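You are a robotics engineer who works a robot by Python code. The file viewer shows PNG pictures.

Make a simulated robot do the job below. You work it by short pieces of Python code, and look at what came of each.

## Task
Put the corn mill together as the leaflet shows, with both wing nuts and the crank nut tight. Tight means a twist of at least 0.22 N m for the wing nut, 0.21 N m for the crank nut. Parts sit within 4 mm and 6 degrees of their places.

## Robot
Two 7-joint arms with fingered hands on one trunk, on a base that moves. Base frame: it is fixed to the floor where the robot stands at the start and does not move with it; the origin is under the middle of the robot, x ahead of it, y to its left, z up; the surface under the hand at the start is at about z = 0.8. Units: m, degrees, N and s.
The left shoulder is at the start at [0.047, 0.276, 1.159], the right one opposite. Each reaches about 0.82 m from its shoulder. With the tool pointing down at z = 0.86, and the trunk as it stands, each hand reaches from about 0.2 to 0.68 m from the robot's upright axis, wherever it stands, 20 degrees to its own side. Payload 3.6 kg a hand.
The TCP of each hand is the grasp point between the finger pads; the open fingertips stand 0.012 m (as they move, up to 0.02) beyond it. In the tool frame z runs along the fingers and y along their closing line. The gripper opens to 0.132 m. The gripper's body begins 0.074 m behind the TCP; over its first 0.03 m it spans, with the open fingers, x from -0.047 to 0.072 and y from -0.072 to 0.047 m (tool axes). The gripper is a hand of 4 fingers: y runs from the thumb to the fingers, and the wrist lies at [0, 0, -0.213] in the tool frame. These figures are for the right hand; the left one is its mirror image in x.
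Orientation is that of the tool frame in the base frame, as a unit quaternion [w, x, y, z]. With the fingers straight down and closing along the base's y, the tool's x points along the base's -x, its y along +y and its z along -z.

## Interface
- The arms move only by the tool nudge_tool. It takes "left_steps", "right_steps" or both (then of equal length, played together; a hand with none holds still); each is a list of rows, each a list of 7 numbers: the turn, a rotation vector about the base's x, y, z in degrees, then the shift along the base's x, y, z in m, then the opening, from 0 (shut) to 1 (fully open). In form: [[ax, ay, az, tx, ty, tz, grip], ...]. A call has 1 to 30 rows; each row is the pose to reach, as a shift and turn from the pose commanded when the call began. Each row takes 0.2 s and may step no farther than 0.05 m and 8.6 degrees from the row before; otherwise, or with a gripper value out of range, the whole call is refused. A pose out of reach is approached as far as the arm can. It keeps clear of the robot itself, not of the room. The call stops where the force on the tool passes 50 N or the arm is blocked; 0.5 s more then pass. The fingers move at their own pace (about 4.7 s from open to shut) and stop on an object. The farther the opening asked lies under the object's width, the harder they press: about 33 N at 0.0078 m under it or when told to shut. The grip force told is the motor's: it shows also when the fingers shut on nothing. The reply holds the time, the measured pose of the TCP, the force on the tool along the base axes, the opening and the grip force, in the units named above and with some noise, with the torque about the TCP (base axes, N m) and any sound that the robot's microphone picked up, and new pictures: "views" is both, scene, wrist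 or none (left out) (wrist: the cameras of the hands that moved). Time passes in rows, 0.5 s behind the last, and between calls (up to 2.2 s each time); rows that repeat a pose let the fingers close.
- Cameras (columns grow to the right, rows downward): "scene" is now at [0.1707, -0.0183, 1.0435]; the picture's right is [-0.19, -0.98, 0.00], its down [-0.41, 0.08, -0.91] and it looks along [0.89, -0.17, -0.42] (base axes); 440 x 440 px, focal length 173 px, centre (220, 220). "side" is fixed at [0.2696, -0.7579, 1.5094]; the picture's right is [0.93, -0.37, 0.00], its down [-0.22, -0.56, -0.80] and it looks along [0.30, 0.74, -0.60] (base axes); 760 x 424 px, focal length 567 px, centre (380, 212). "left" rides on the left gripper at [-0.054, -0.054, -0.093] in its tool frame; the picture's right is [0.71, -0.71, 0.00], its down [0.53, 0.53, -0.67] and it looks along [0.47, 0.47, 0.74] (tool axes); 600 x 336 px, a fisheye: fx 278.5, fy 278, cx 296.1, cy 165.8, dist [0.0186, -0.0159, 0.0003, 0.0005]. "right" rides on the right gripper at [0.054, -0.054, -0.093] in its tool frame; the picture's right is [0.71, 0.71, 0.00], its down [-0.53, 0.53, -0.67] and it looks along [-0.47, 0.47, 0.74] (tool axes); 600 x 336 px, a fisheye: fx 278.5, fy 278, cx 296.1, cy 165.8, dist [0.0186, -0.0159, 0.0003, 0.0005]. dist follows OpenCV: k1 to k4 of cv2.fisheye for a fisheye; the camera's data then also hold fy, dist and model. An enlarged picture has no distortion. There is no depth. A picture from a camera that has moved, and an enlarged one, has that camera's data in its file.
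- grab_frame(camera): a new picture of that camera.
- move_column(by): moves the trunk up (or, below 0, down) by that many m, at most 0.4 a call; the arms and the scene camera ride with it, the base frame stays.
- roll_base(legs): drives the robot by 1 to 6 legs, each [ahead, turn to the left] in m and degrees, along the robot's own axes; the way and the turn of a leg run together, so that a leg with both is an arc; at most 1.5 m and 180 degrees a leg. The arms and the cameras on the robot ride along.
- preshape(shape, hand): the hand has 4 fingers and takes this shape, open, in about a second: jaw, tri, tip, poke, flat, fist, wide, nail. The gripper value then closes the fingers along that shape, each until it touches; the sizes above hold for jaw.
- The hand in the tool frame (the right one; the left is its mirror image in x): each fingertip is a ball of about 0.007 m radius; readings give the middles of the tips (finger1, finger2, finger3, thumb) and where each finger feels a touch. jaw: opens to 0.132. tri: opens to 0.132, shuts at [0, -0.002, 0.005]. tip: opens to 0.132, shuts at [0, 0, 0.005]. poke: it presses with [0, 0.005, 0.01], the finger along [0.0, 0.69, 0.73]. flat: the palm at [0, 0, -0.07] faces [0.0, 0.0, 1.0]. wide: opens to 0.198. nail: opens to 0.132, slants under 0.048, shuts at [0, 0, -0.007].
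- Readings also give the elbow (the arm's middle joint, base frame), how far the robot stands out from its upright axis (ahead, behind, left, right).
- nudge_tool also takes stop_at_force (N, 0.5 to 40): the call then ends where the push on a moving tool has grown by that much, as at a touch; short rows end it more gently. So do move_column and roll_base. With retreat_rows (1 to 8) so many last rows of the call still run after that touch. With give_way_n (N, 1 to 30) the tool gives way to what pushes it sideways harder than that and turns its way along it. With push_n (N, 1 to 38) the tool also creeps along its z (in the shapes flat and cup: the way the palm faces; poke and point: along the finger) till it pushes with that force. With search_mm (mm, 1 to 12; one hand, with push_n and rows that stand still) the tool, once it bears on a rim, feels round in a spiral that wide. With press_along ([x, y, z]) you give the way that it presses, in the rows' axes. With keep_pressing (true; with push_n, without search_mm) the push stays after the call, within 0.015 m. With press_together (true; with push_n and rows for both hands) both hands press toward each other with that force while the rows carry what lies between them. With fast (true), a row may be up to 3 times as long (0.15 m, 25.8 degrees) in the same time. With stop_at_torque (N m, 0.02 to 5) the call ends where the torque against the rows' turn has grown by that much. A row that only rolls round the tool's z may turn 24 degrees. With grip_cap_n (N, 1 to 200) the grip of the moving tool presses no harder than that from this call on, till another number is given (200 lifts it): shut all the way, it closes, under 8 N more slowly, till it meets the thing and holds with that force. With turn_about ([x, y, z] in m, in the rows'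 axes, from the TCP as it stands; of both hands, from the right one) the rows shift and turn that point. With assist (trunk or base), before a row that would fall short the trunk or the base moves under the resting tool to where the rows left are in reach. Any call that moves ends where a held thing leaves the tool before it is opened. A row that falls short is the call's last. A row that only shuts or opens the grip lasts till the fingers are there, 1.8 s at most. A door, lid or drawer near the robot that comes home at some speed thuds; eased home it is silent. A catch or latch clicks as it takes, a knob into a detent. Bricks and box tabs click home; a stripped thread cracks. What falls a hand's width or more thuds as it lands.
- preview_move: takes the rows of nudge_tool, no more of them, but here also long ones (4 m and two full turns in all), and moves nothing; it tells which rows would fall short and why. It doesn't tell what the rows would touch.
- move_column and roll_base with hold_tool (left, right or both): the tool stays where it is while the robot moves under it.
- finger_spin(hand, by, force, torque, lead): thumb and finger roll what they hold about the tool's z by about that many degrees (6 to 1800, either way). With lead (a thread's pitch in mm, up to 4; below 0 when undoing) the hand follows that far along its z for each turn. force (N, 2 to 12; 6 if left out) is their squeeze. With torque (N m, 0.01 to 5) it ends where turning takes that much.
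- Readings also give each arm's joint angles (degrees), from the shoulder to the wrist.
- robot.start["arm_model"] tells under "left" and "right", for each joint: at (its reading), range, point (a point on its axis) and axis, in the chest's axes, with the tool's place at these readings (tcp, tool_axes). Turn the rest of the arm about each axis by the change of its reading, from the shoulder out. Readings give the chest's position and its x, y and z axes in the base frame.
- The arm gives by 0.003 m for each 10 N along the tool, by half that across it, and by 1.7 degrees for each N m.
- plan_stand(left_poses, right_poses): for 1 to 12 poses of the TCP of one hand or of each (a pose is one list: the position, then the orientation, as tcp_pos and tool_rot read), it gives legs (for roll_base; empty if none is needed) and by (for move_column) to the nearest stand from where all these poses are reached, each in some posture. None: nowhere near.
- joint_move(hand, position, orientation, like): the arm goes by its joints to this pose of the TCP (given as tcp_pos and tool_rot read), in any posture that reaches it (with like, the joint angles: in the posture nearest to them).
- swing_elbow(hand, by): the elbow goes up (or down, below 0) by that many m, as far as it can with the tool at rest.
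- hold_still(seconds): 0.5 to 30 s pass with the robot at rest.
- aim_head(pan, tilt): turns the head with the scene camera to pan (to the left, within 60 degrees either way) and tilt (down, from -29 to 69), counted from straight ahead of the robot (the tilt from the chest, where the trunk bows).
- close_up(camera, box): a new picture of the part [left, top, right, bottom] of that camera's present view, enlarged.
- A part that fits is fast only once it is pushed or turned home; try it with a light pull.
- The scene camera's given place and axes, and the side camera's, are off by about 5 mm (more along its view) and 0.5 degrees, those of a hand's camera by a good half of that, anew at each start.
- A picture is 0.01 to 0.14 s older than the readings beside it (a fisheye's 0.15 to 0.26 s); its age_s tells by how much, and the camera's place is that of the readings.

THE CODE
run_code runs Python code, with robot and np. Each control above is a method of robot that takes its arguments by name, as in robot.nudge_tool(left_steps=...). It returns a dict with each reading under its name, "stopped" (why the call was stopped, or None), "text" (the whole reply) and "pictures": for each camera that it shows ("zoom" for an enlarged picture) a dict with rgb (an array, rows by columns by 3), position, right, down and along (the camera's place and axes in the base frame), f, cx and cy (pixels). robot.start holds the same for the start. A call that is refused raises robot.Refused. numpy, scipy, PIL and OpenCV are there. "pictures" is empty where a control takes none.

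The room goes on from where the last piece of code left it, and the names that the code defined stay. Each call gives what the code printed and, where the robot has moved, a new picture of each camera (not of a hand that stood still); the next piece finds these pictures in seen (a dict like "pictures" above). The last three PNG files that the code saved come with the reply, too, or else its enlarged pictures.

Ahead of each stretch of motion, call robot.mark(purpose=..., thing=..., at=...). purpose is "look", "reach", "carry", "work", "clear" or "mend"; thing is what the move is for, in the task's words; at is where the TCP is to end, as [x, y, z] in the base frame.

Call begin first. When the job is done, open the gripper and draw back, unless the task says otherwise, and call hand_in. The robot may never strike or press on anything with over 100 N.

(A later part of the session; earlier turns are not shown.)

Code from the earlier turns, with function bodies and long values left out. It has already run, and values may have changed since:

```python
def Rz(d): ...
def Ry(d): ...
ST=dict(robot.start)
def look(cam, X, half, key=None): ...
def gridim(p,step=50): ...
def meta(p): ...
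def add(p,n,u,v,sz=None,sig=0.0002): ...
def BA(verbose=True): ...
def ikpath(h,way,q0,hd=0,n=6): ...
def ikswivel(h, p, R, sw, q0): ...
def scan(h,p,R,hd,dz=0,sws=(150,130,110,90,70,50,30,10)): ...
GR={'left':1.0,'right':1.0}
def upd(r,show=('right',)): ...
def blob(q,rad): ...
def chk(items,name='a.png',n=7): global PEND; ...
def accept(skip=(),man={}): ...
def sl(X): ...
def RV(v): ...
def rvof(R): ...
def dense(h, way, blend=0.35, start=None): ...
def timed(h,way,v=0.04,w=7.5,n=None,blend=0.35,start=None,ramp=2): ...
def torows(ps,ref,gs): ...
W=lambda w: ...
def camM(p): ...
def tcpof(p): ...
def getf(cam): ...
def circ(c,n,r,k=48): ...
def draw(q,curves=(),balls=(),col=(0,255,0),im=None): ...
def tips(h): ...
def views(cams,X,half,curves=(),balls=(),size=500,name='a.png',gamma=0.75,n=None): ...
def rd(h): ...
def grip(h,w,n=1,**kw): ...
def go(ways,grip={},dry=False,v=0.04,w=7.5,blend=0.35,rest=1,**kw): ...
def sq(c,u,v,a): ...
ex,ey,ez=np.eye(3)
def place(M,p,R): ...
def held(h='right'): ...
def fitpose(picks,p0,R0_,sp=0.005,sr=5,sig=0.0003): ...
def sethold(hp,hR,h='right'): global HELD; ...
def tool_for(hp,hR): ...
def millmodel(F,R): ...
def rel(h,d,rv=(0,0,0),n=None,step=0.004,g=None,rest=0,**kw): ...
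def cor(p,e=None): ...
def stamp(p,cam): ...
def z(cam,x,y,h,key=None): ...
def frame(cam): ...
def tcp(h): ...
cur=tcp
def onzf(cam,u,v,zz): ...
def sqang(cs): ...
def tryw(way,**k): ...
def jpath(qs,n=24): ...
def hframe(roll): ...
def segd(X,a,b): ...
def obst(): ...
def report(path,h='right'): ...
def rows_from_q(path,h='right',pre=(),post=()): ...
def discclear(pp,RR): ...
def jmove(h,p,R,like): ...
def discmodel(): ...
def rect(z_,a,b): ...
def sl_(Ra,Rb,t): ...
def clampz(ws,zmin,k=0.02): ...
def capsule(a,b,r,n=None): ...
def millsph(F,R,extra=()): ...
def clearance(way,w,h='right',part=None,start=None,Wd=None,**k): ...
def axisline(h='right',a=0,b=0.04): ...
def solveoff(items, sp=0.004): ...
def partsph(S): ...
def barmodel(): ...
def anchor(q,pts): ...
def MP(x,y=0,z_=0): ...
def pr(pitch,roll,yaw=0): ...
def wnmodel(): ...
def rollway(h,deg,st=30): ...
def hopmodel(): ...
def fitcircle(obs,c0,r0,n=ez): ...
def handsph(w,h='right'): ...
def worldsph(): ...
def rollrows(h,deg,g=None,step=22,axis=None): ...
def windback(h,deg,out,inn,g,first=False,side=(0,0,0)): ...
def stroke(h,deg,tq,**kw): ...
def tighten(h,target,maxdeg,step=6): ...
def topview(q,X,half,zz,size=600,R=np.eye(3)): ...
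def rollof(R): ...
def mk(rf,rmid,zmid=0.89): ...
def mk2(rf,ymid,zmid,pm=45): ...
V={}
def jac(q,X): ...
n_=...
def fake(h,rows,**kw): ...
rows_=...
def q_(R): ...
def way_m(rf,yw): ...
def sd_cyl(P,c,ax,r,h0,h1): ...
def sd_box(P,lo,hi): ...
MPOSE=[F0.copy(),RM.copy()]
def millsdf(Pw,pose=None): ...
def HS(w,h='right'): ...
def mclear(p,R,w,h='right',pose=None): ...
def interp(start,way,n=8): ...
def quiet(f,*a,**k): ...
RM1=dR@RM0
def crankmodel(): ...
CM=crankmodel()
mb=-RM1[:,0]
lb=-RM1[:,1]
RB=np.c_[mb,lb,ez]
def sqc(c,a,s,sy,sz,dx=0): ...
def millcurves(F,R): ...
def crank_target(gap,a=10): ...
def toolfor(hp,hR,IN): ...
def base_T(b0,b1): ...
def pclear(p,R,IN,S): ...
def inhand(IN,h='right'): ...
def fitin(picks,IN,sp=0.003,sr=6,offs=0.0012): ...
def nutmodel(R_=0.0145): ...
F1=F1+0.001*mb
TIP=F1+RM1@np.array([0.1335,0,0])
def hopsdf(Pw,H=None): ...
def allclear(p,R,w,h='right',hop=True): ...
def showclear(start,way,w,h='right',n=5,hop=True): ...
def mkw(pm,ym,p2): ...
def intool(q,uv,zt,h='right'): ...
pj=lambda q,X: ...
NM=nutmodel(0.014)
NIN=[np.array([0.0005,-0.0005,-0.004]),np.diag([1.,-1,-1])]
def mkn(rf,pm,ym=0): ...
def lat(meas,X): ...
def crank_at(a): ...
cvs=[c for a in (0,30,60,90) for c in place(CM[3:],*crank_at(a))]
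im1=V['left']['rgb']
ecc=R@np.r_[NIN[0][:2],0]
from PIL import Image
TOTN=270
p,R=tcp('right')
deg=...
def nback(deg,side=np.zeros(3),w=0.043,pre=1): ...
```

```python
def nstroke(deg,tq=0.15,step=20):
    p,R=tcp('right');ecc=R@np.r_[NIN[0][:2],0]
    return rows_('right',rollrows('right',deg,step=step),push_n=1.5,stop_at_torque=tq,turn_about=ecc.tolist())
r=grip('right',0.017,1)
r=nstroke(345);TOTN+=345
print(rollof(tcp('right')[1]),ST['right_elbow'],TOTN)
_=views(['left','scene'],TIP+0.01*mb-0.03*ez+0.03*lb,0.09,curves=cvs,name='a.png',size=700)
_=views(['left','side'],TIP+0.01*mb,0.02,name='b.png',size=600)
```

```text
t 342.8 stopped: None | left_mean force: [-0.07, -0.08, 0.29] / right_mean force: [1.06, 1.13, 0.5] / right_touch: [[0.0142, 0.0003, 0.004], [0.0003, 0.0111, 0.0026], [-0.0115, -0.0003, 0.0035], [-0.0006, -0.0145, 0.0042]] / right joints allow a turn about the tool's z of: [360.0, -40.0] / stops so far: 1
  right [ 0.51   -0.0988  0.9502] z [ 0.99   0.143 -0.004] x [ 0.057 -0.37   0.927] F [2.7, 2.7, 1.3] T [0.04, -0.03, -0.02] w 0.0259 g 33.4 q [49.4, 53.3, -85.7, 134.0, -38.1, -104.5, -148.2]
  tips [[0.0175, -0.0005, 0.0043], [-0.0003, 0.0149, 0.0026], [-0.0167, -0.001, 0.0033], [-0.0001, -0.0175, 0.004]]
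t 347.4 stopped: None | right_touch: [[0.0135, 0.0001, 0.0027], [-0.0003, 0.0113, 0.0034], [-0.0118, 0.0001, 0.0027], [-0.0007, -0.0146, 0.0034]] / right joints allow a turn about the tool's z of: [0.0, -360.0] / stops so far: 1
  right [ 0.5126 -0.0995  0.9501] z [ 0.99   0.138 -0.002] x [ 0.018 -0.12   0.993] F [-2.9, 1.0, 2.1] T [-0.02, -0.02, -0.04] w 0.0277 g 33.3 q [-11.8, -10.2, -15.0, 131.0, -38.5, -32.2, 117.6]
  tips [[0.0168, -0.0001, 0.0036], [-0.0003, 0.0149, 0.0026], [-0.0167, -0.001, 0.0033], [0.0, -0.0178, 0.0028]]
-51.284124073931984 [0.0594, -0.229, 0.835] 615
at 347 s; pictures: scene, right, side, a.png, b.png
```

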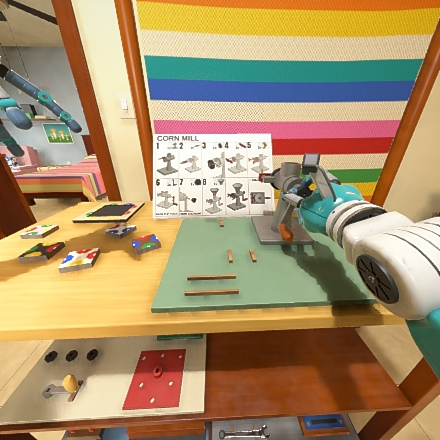

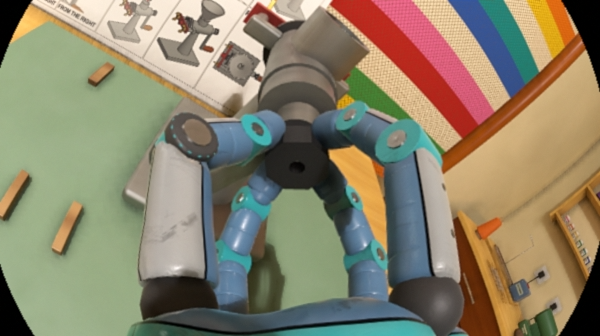

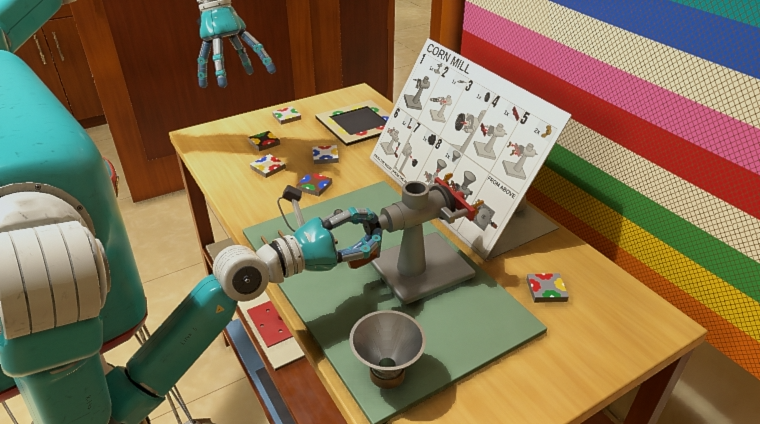

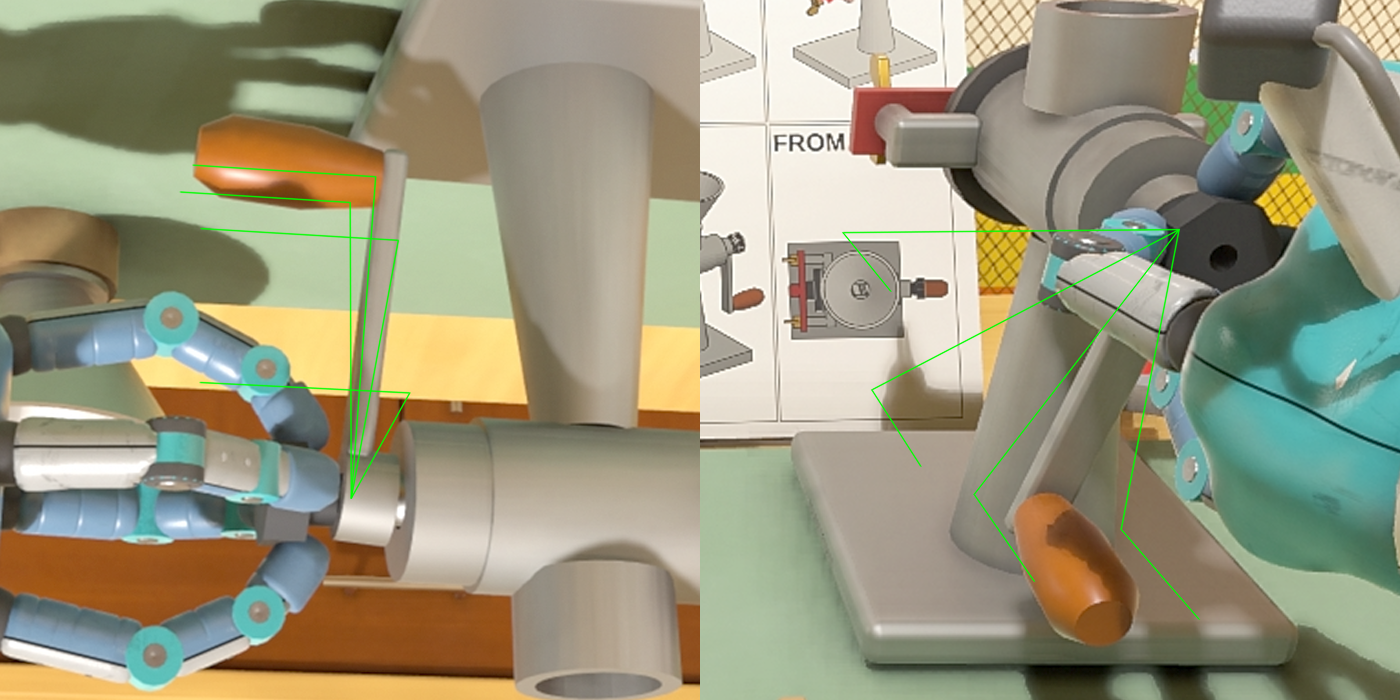

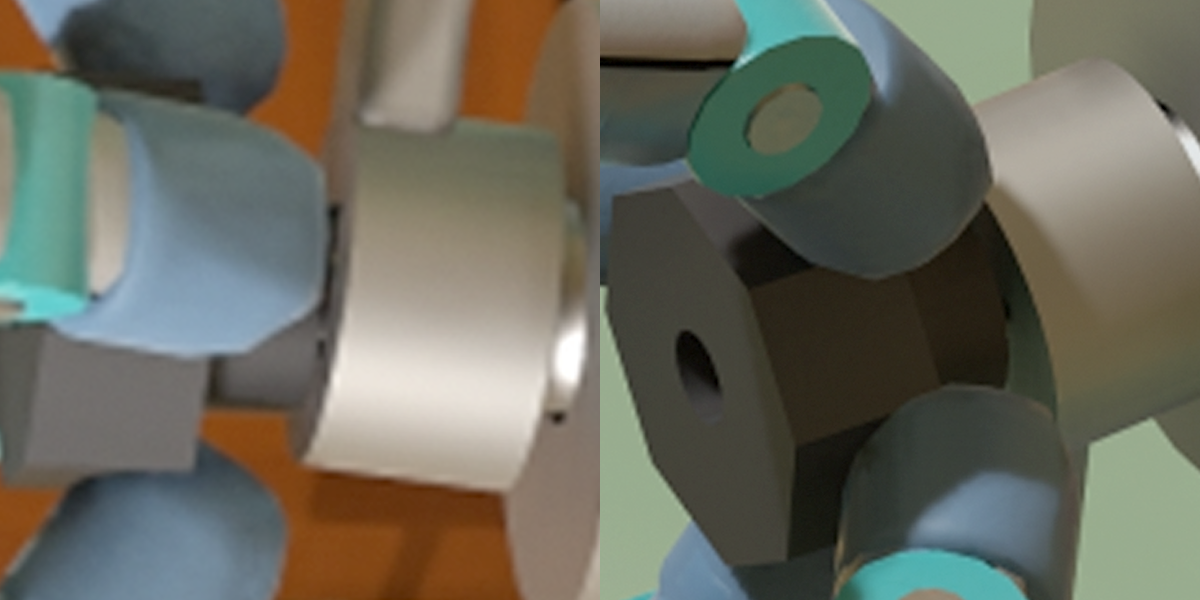

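```python
def lframe(az,pit,roll):
    zt=Rz(az)@Ry(pit)@ex; up=Rz(az)@Ry(pit)@ez; c=RV(roll*zt)@up   # c: camera direction
    s=np.cross(zt,c)
    x=(-c+s)/np.sqrt(2); y=np.cross(zt,x)
    assert np.allclose((-x-y)/np.sqrt(2),c,atol=1e-6)
    return np.c_[x,y,zt]
AX=tcp('right')[0]; print(np.round(RB.T@(AX-TIP),4))
pl,Rl=cur('left');print(pl,Rl[:,2],Rl@np.array([-1,-1,0])/1.414)
for az,pit in ((-65,15),(-60,20),(-55,20)):
    for roll in (180,90,0):
        RL=lframe(az,pit,roll); PL=TIP-0.008*mb+0.085*lb-0.023*ez-0.005*RL[:,2]
        w_=[(PL-0.07*RL[:,2]+0.02*ez,sl_(Rl,RL,0.85)),(PL,RL)]
        ok,t=quiet(go,{'left':w_},dry=True);print(az,pit,roll,np.linalg.norm(rvof(RL@Rl.T)).round(),t[:160].strip())
scan('left',PL,lframe(-60,20,180),0,sws=(130,110,90,70,50,30))
```

```text
[-0.0001 -0.0013 -0.0029]
[0.3935 0.3283 1.0507] [ 0.1009 -0.3283 -0.9392] [-0.2788  0.897  -0.3435]
-65 15 180 55.0 12 rows: every row is in reach
-65 15 90 107.0 17 rows: every row is in reach
-65 15 0 175.0 26 rows: every row is in reach
-60 20 180 51.0 12 rows: every row is in reach
-60 20 90 109.0 17 rows: every row is in reach
-60 20 0 171.0 25 rows: every row is in reach
-55 20 180 53.0 12 rows: every row is in reach
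-55 20 90 112.0 17 rows: every row is in reach
-55 20 0 168.0 25 rows: every row is in reach
   130 [  98.   22. -113.   89.  -73.  -19.  129.] OK [0.26 0.35 1.18]
   110 [ 85.  25. -96.  90. -55.  -5.  97.] OK [0.25 0.38 1.12]
   90 [  72.   25.  -79.   90. -110.   11.  139.] OK [0.23 0.39 1.06]
   70 [  60.   20.  -63.   89. -108.   25.  123.] OK [0.2  0.38 1.  ]
   50 [  49.   13.  -48.   89. -113.   39.  113.] OK [0.18 0.35 0.94]
   30 [  41.    2.  -35.   88. -120.   52.  104.] OK [0.15 0.3  0.91]
at 347 s; pictures: scene, side
```

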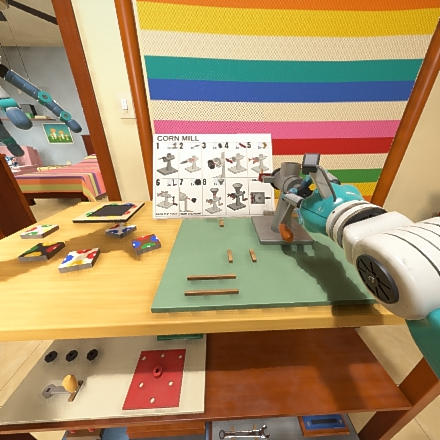

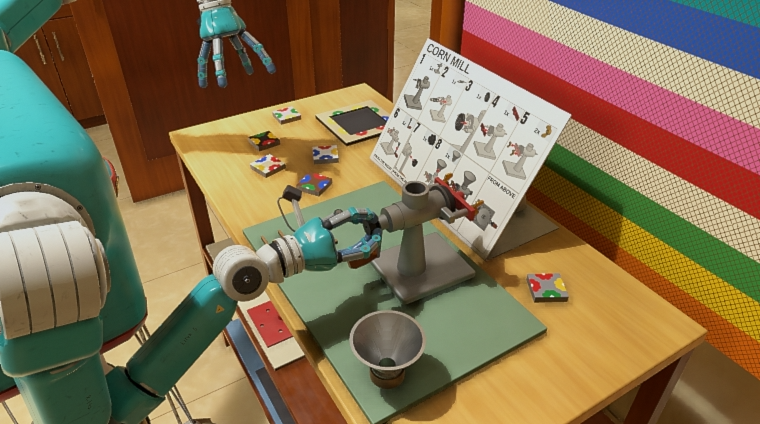

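```python
TIP=TIP-0.0012*lb-0.002*ez; F1=F1-0.0012*lb; MPOSE[0]=F1.copy()
HSP=np.array([[0,-0.085,t,r] for t,r in ((0.005,0.0085),(0.012,0.01),(0.02,0.011),(0.028,0.0115),(0.036,0.0113),(0.042,0.009))]+[[0,-t,-0.003,0.0065] for t in (0.05,0.06,0.07,0.08,0.086)])
def sph_d(A,B): return (np.linalg.norm(A[:,None,:3]-B[None,:,:3],axis=2)-A[:,None,3]-B[None,:,3])
def W_(S,p,R): return np.c_[p+S[:,:3]@R.T,S[:,3]]
pr_,Rr_=tcp('right')
SW=np.vstack([W_(HS(0.043),pr_,RV(a*mb)@Rr_) for a in range(0,360,15)])
for az,pit,y,zz in ((-70,15,0.085,-0.023),(-70,12,0.082,-0.036),(-68,10,0.078,-0.045)):
    RL=lframe(az,pit,180); PL=TIP-0.009*mb+y*lb+zz*ez-0.005*RL[:,2]
    L=W_(HS(0.005,'left'),PL,RL)
    for a in range(15,100):
        H=W_(HSP,*crank_at(a));D=sph_d(L,H)
        if D.min()<0:
            i,j=np.unravel_index(D.argmin(),D.shape);n_=(L[i,:3]-H[j,:3]);n_/=np.linalg.norm(n_);break
    tang=RB@np.array([0,np.cos(np.radians(a)),np.sin(np.radians(a))])
    print(az,pit,y,zz,'contact',a,j,'n.t',round(n_@tang,2),'sweep',round(sph_d(L,SW).min(),4),'mat',round((L[:,2]-L[:,3]).min()-0.8135,3),np.round(PL,3),quiet(go,{'left':[(PL-0.07*RL[:,2]+0.02*ez,sl_(Rl,RL,0.85)),(PL,RL)]},dry=True)[0])
```

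```text
-70 15 0.085 -0.023 contact 59 3 n.t 0.97 sweep 0.0152 mat 0.043 [ 0.49  -0.012  0.929] True
-70 12 0.082 -0.036 contact 52 3 n.t 0.93 sweep 0.0141 mat 0.023 [ 0.49  -0.015  0.916] True
-68 10 0.078 -0.045 contact 46 3 n.t 0.92 sweep 0.0129 mat 0.01 [ 0.491 -0.019  0.907] True
at 347 s; pictures: scene, side
```

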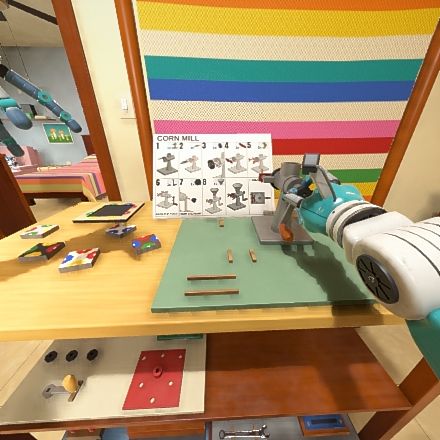

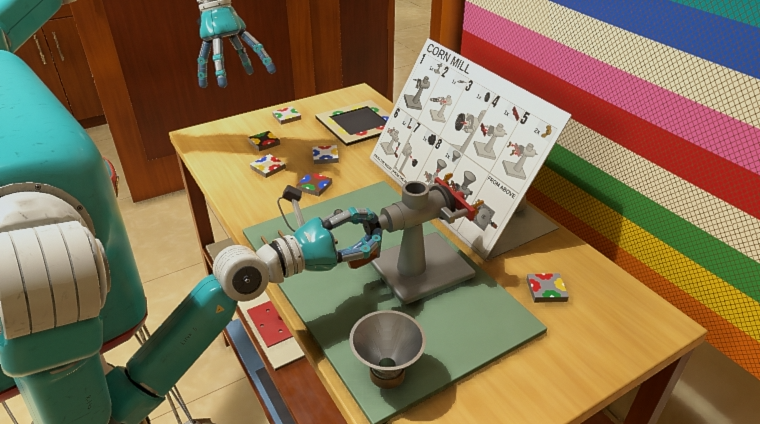

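```python
RL=lframe(-70,15,180); PL=TIP-0.009*mb+0.0855*lb-0.025*ez-0.005*RL[:,2]
pl,Rl=cur('left'); PL0,RL0=pl.copy(),Rl.copy()
side=-0.0028*mb
rr=np.array(rollrows('right',-360));gw=W(0.043)
R_rows=[[0,0,0,0,0,0,gw]]*4+[[0,0,0,*(side*0.5),gw],[0,0,0,*side,gw]]+[[*a[:3],*side,gw] for a in rr]
R_rows+=[R_rows[-1]]*3
N=len(R_rows);print(N)
c1=PL-0.14*RL[:,2]+0.01*ez
L_rows=[];cl=[]
for i in range(N):
    u=min(1,(i+1)/(N-1));s=u*u*(3-2*u);s=1-(1-s)**1.2
    P=(1-s)**2*pl+2*s*(1-s)*c1+s*s*PL;Rr=sl_(Rl,RL,min(1,s*1.1))
    L_rows.append([*rvof(Rr@Rl.T),*(P-pl),W(0.005)])
    L=W_(HS(max(0.005,0.132-0.028*0.2*i),'left'),P,Rr);cl.append((int(1000*sph_d(L,SW).min()),int(1000*((L[:,2]-L[:,3]).min()-0.8135))))
print(cl)
t=robot.preview_move(left_steps=L_rows,right_steps=R_rows)['text'];print(t[:300])
if t.startswith('every'):
    robot.mark(purpose='reach',thing='crank',at=PL.tolist())
    r=robot.nudge_tool(left_steps=np.array(L_rows).tolist(),right_steps=np.array(R_rows).tolist());GR.update(left=W(0.005),right=gw);upd(r,('right','left'))
    print(rollof(tcp('right')[1]),ST['right_elbow'],ST['left_elbow'])
    _=views(['right','left','scene'],TIP+0.0*mb,0.035,curves=place(NM,*inhand(NIN))[:3:2],name='a.png',size=600,gamma=0.55)
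    cvs=[c for a in (0,30,60) for c in place(CM[3:],*crank_at(a))]
    _=views(['left','scene','side'],TIP-0.0*mb-0.04*ez+0.05*lb,0.08,curves=cvs,name='b.png',size=600)
```

```text
27
[(285, 205), (281, 203), (272, 199), (261, 193), (247, 187), (230, 180), (212, 172), (193, 164), (173, 155), (154, 147), (135, 140), (117, 132), (100, 126), (85, 118), (73, 104), (62, 91), (53, 78), (46, 67), (41, 57), (33, 49), (26, 46), (21, 44), (19, 42), (17, 41), (15, 41), (15, 40), (15, 40)]
every row is in reach
left fingertips at the last pose, as now bent (base frame): [[0.442, -0.02, 0.877], [0.451, -0.045, 0.977], [0.548, -0.01, 0.977], [0.539, 0.015, 0.877]]
right fingertips at the last pose, as now bent (base frame): [[0.517, -0.102, 0.967], [0.519, -0.114, 0.948], [0.516, -0.098
t 352.9 stopped: None | left joints allow a turn about the tool's z of: [250.0, -190.0] / right joints allow a turn about the tool's z of: [360.0, -20.0] / stops so far: 1
  right [ 0.5107 -0.1     0.9493] z [ 0.99   0.142 -0.003] x [ 0.02  -0.119  0.993] F [0.4, -0.2, -0.5] T [0.05, 0.01, 0.02] w 0.043 g 0.1 q [49.4, 53.4, -85.6, 133.7, -37.9, -104.2, -163.1]
  left [ 0.4915 -0.0131  0.927 ] z [ 0.329 -0.907 -0.264] x [0.731 0.067 0.68 ] F [-0.1, 0.5, 0.0] T [0.01, -0.01, -0.01] w 0.0055 g 0.0 q [60.2, 18.9, -62.1, 79.4, -66.8, 27.7, 78.6]
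-51.33704898077806 [0.3877, -0.399, 1.0216] [0.208, 0.3738, 0.993]
at 353 s; pictures: scene, right, left, side, a.png, b.png
```

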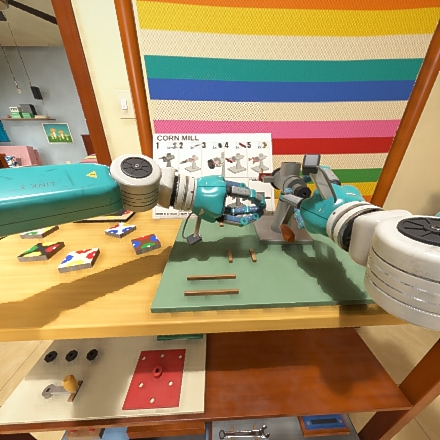

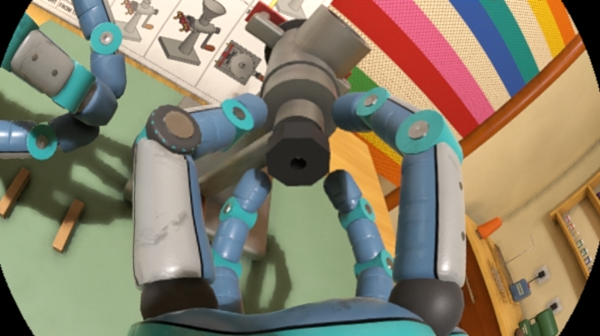

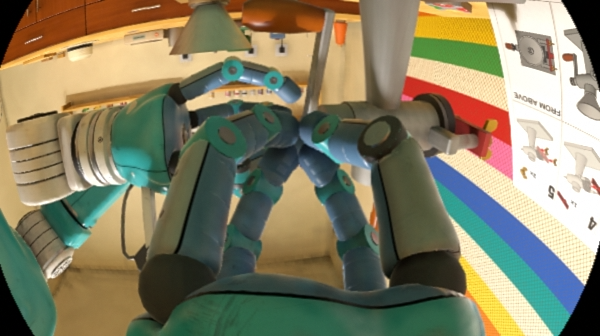

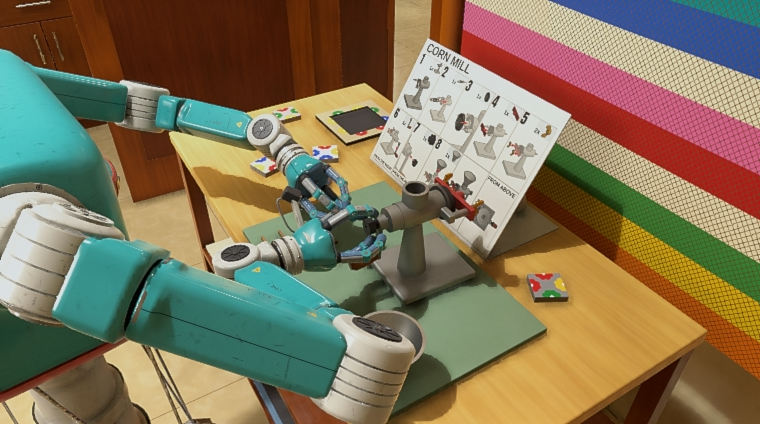

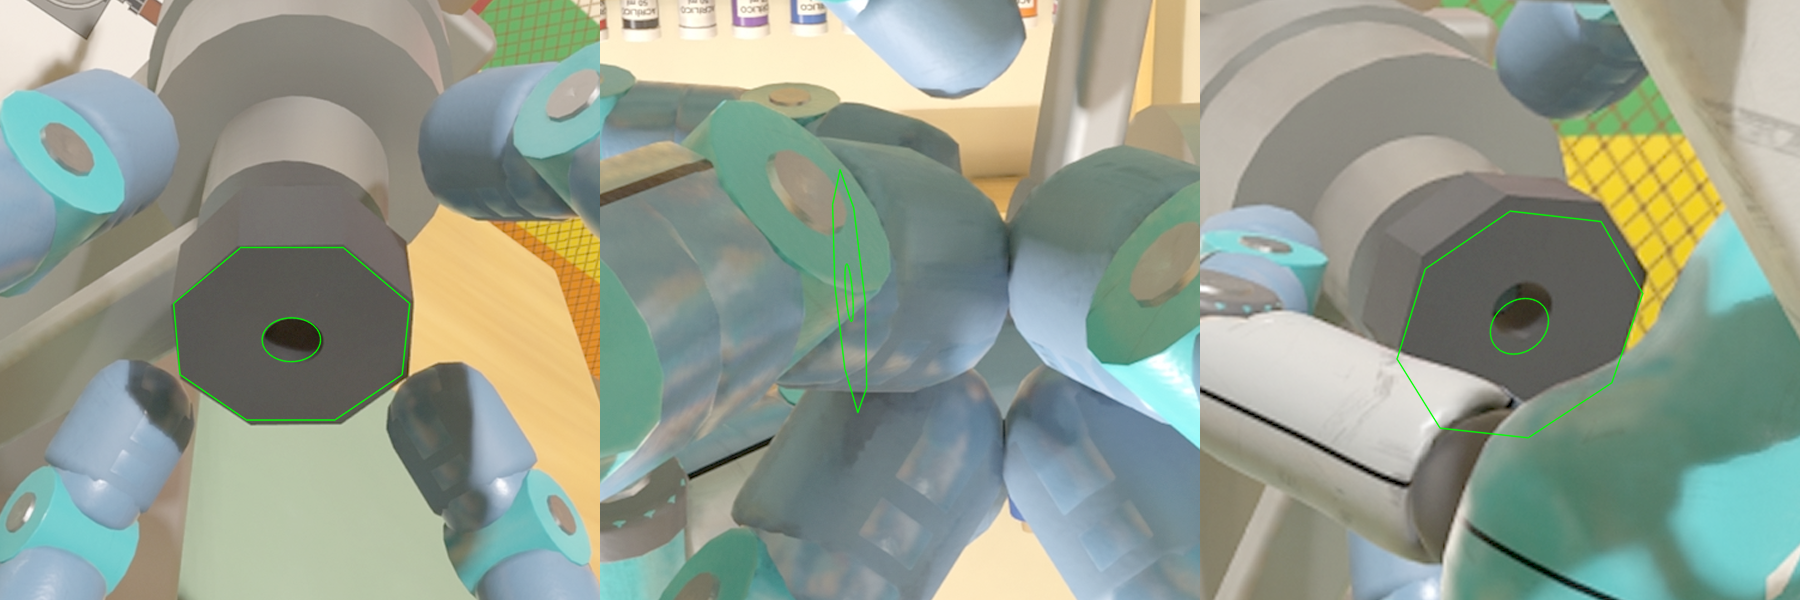

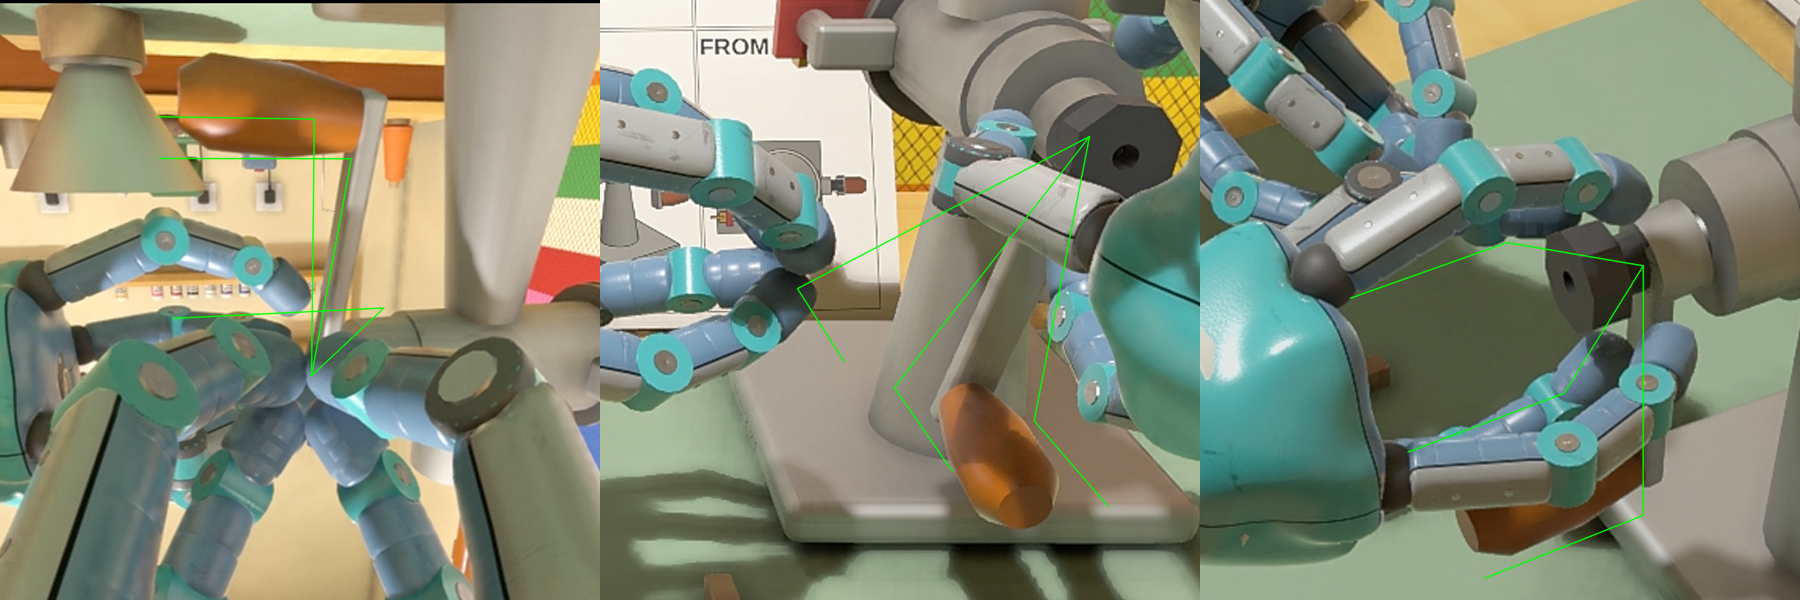

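```python
def nstroke(deg,tq=0.15,step=20):
    p,R=tcp('right');ecc=R@np.r_[NIN[0][:2],0]
    return rows_('right',rollrows('right',deg,step=step),stop_at_torque=tq,turn_about=ecc.tolist())
r=grip('right',0.017,1)
t=robot.preview_move(right_steps=rollrows('right',360,step=16))['text'];print(t[:250])
if t.startswith('every'):
    r=nstroke(360,0.15,16);TOTN+=360
print(rollof(tcp('right')[1]),ST['right_elbow'],TOTN,ST['left_ft_force'])
_=views(['left','scene','side'],TIP-0.0*mb-0.04*ez+0.05*lb,0.08,curves=cvs,name='b.png',size=600)
_=views(['right','side'],TIP+0.01*mb,0.025,name='a.png',size=600)
```

```text
t 354.1 stopped: None | left_mean force: [0.1, 0.0, -0.02] / right_mean force: [3.2, 1.35, 1.03] / right_touch: [[0.0123, -0.0029, 0.007], [0.0012, 0.0107, 0.0028], [-0.0113, 0.0003, 0.0013], [0.0, -0.0142, -0.0026]] / right joints allow a turn about the tool's z of: [360.0, -20.0] / stops so far: 1
  right [ 0.5164 -0.0993  0.951 ] z [0.991 0.136 0.004] x [ 0.012 -0.118  0.993] F [11.4, 2.2, -0.1] T [0.04, -0.33, -0.16] w 0.0269 g 33.0 q [49.6, 53.4, -85.3, 133.0, -37.8, -103.9, -162.9]
  tips [[0.0142, 0.0, 0.0019], [-0.0009, 0.0133, 0.0006], [-0.012, -0.0002, 0.0009], [0.0002, -0.015, 0.0012]]
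every row is in reach
right fingertips at the last pose, as now bent (base frame): [[0.516, -0.101, 0.964], [0.516, -0.113, 0.948], [0.514, -0.098, 0.938], [0.513, -0.085, 0.952]]
t 356.3 stopped: stopped in row 5 (right hand): the torque grew by the amount asked; the commanded pose is now the measured one | right_touch: [[0.0123, -0.0001, 0.0054], [-0.0009, 0.0113, 0.0036], [-0.0104, -0.0003, 0.0009], [0.0002, -0.0139, -0.0012]] / right joints allow a turn about the tool's z of: [310.0, -70.0] / stops so far: 1 / stopped in row 5 (right hand): the torque grew by the amount asked; the commanded pose is now the measured one
  right [ 0.5175 -0.0993  0.9509] z [0.993 0.118 0.014] x [ 0.091 -0.835  0.543] F [2.9, 0.8, -0.3] T [0.01, -0.09, -0.27] w 0.027 g 32.6 q [38.6, 50.5, -73.2, 132.0, -42.9, -98.3, -121.1]
  tips [[0.0142, 0.0, 0.0019], [-0.0009, 0.0133, 0.0006], [-0.0112, 0.0001, 0.0004], [0.0, -0.0136, 0.0023]]
-1.1630420556979073 [0.3612, -0.4083, 0.9802] 975 [0.5, 0.5, 0.0]
at 356 s; pictures: scene, right, side, b.png, a.png
```

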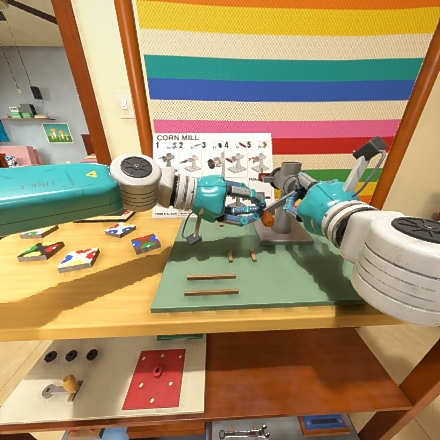

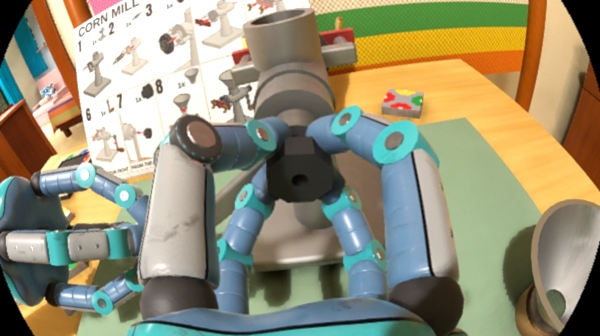

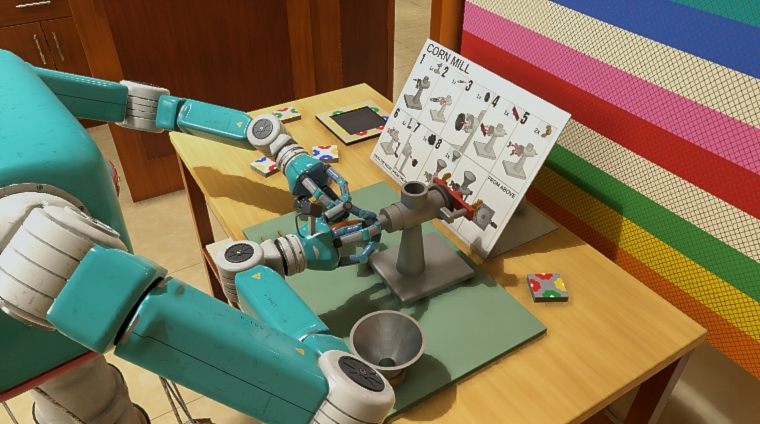

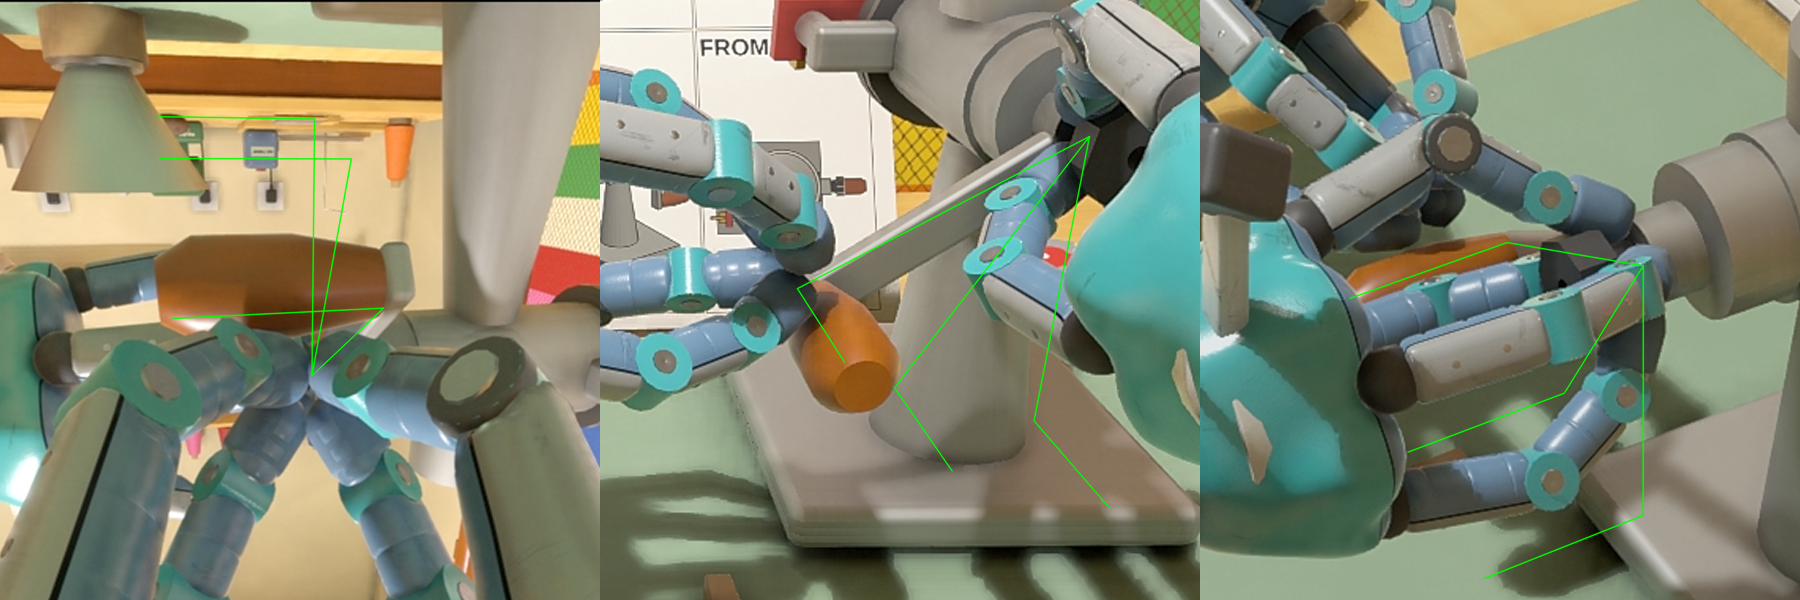

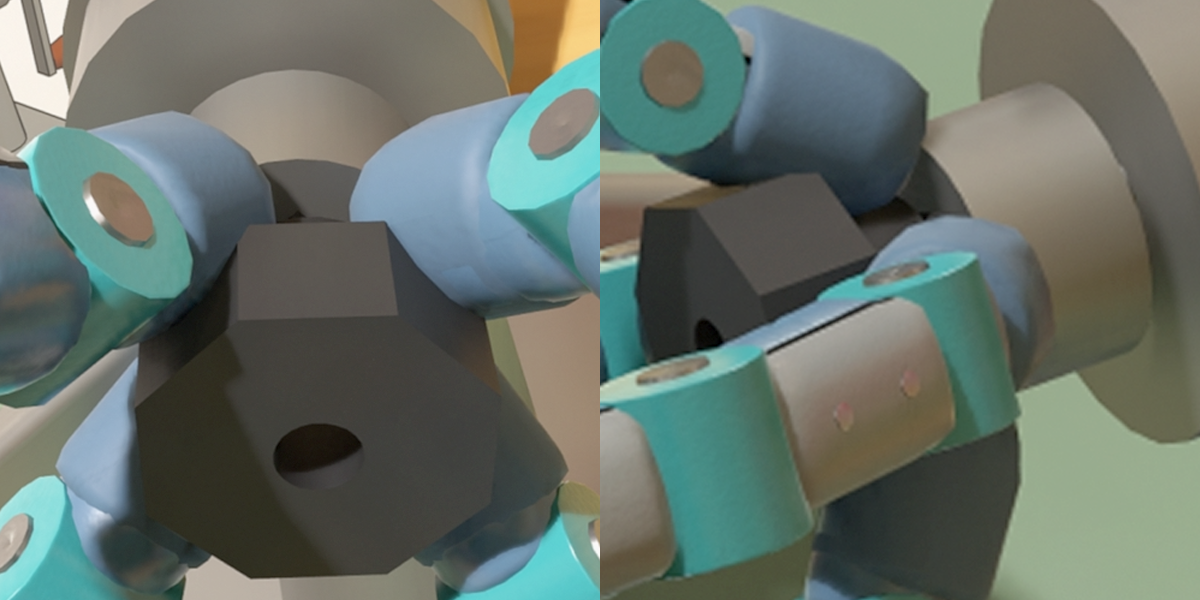

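```python
TOTN=620
for zt in (-0.008,-0.010,-0.012,-0.014):print(zt,np.round(intool(V['right'],(318,456),zt),4))
p,R=tcp('right');print(np.round(RB.T@(p-TIP),4),np.round(RB.T@R[:,2],3))
robot.mark(purpose='mend',thing='crank nut',at=(p-0.011*mb).tolist())
r=grip('right',0.040,2)
p,R=tcp('right');print(np.round(RB.T@(p-TIP),4),np.round(RB.T@R[:,2],3))
_=views(['right','side','scene'],TIP+0.005*mb,0.035,curves=place(NM,*inhand([np.array([0,0,-0.011]),NIN[1]]))[:3:2],name='a.png',size=600,gamma=0.55)
```

```text
-0.008 [-0.0034  0.0042 -0.008 ]
-0.01 [-0.002   0.0028 -0.01  ]
-0.012 [-0.0006  0.0013 -0.012 ]
-0.014 [ 0.0008 -0.0001 -0.014 ]
[ 0.0048 -0.0007 -0.0001] [ 1.    -0.027  0.014]
t 357.7 stopped: None | left_mean force: [-0.21, 0.19, 0.15] / right_mean force: [0.97, 0.35, -0.44] / right joints allow a turn about the tool's z of: [310.0, -70.0] / stops so far: 1
  right [ 0.5161 -0.0983  0.9507] z [0.992 0.128 0.012] x [ 0.101 -0.836  0.539] F [0.4, 0.4, 0.0] T [0.01, 0.0, 0.0] w 0.0397 g 0.1 q [38.5, 50.9, -73.2, 132.4, -42.8, -97.8, -120.8]
  tips [[0.0263, 0.0004, 0.0044], [0.0002, 0.0258, 0.0053], [-0.0281, 0.0008, 0.0058], [0.0005, -0.026, 0.0051]]
[ 0.0036  0.0006 -0.0002] [ 1.    -0.017  0.012]
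at 358 s; pictures: scene, right, side, a.png
```

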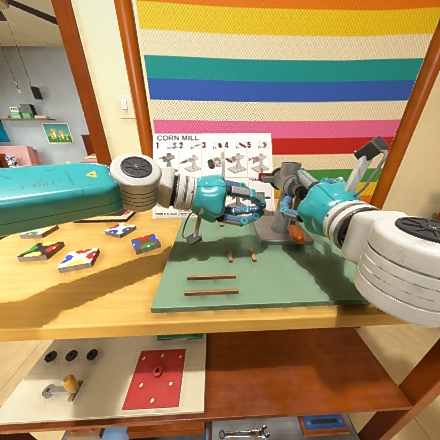

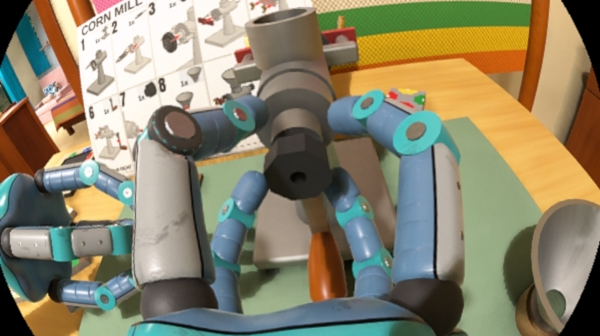

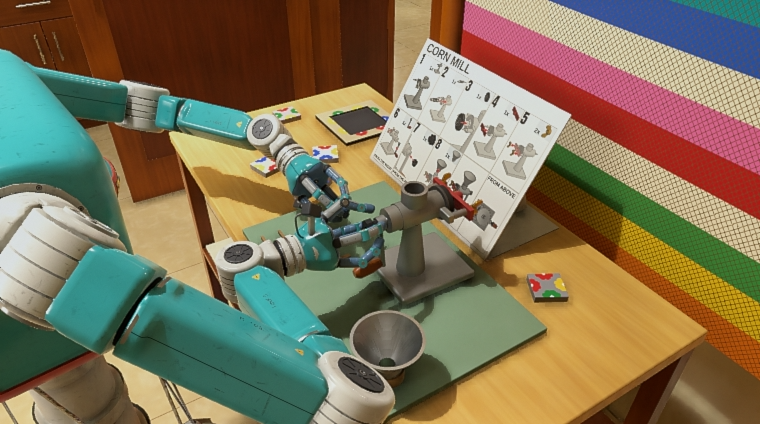

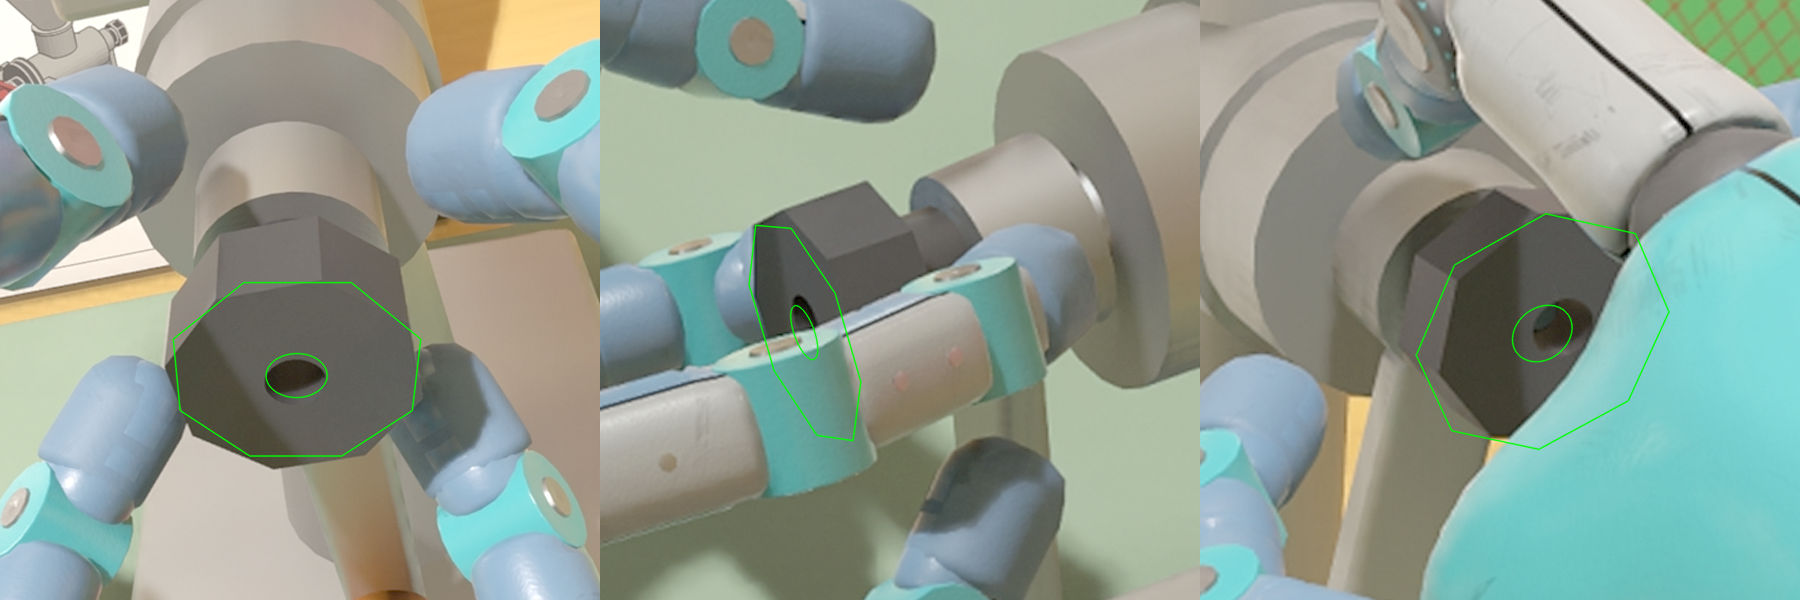

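```python
p,R=tcp('right');print(np.round(RB.T@(p-TIP),4),np.round(RB.T@R[:,2],3),rollof(R))
_=views(['right'],TIP+0.005*mb,0.035,name='a.png',size=900,gamma=0.5)
_=views(['left','scene','side'],TIP+0.04*mb-0.03*ez,0.1,curves=cvs+millcurves(F1,RM1),name='b.png',size=600)
```

```text
[ 0.0036  0.0006 -0.0002] [ 1.    -0.017  0.012] -0.9100768738048222
at 358 s; pictures: a.png, b.png
```

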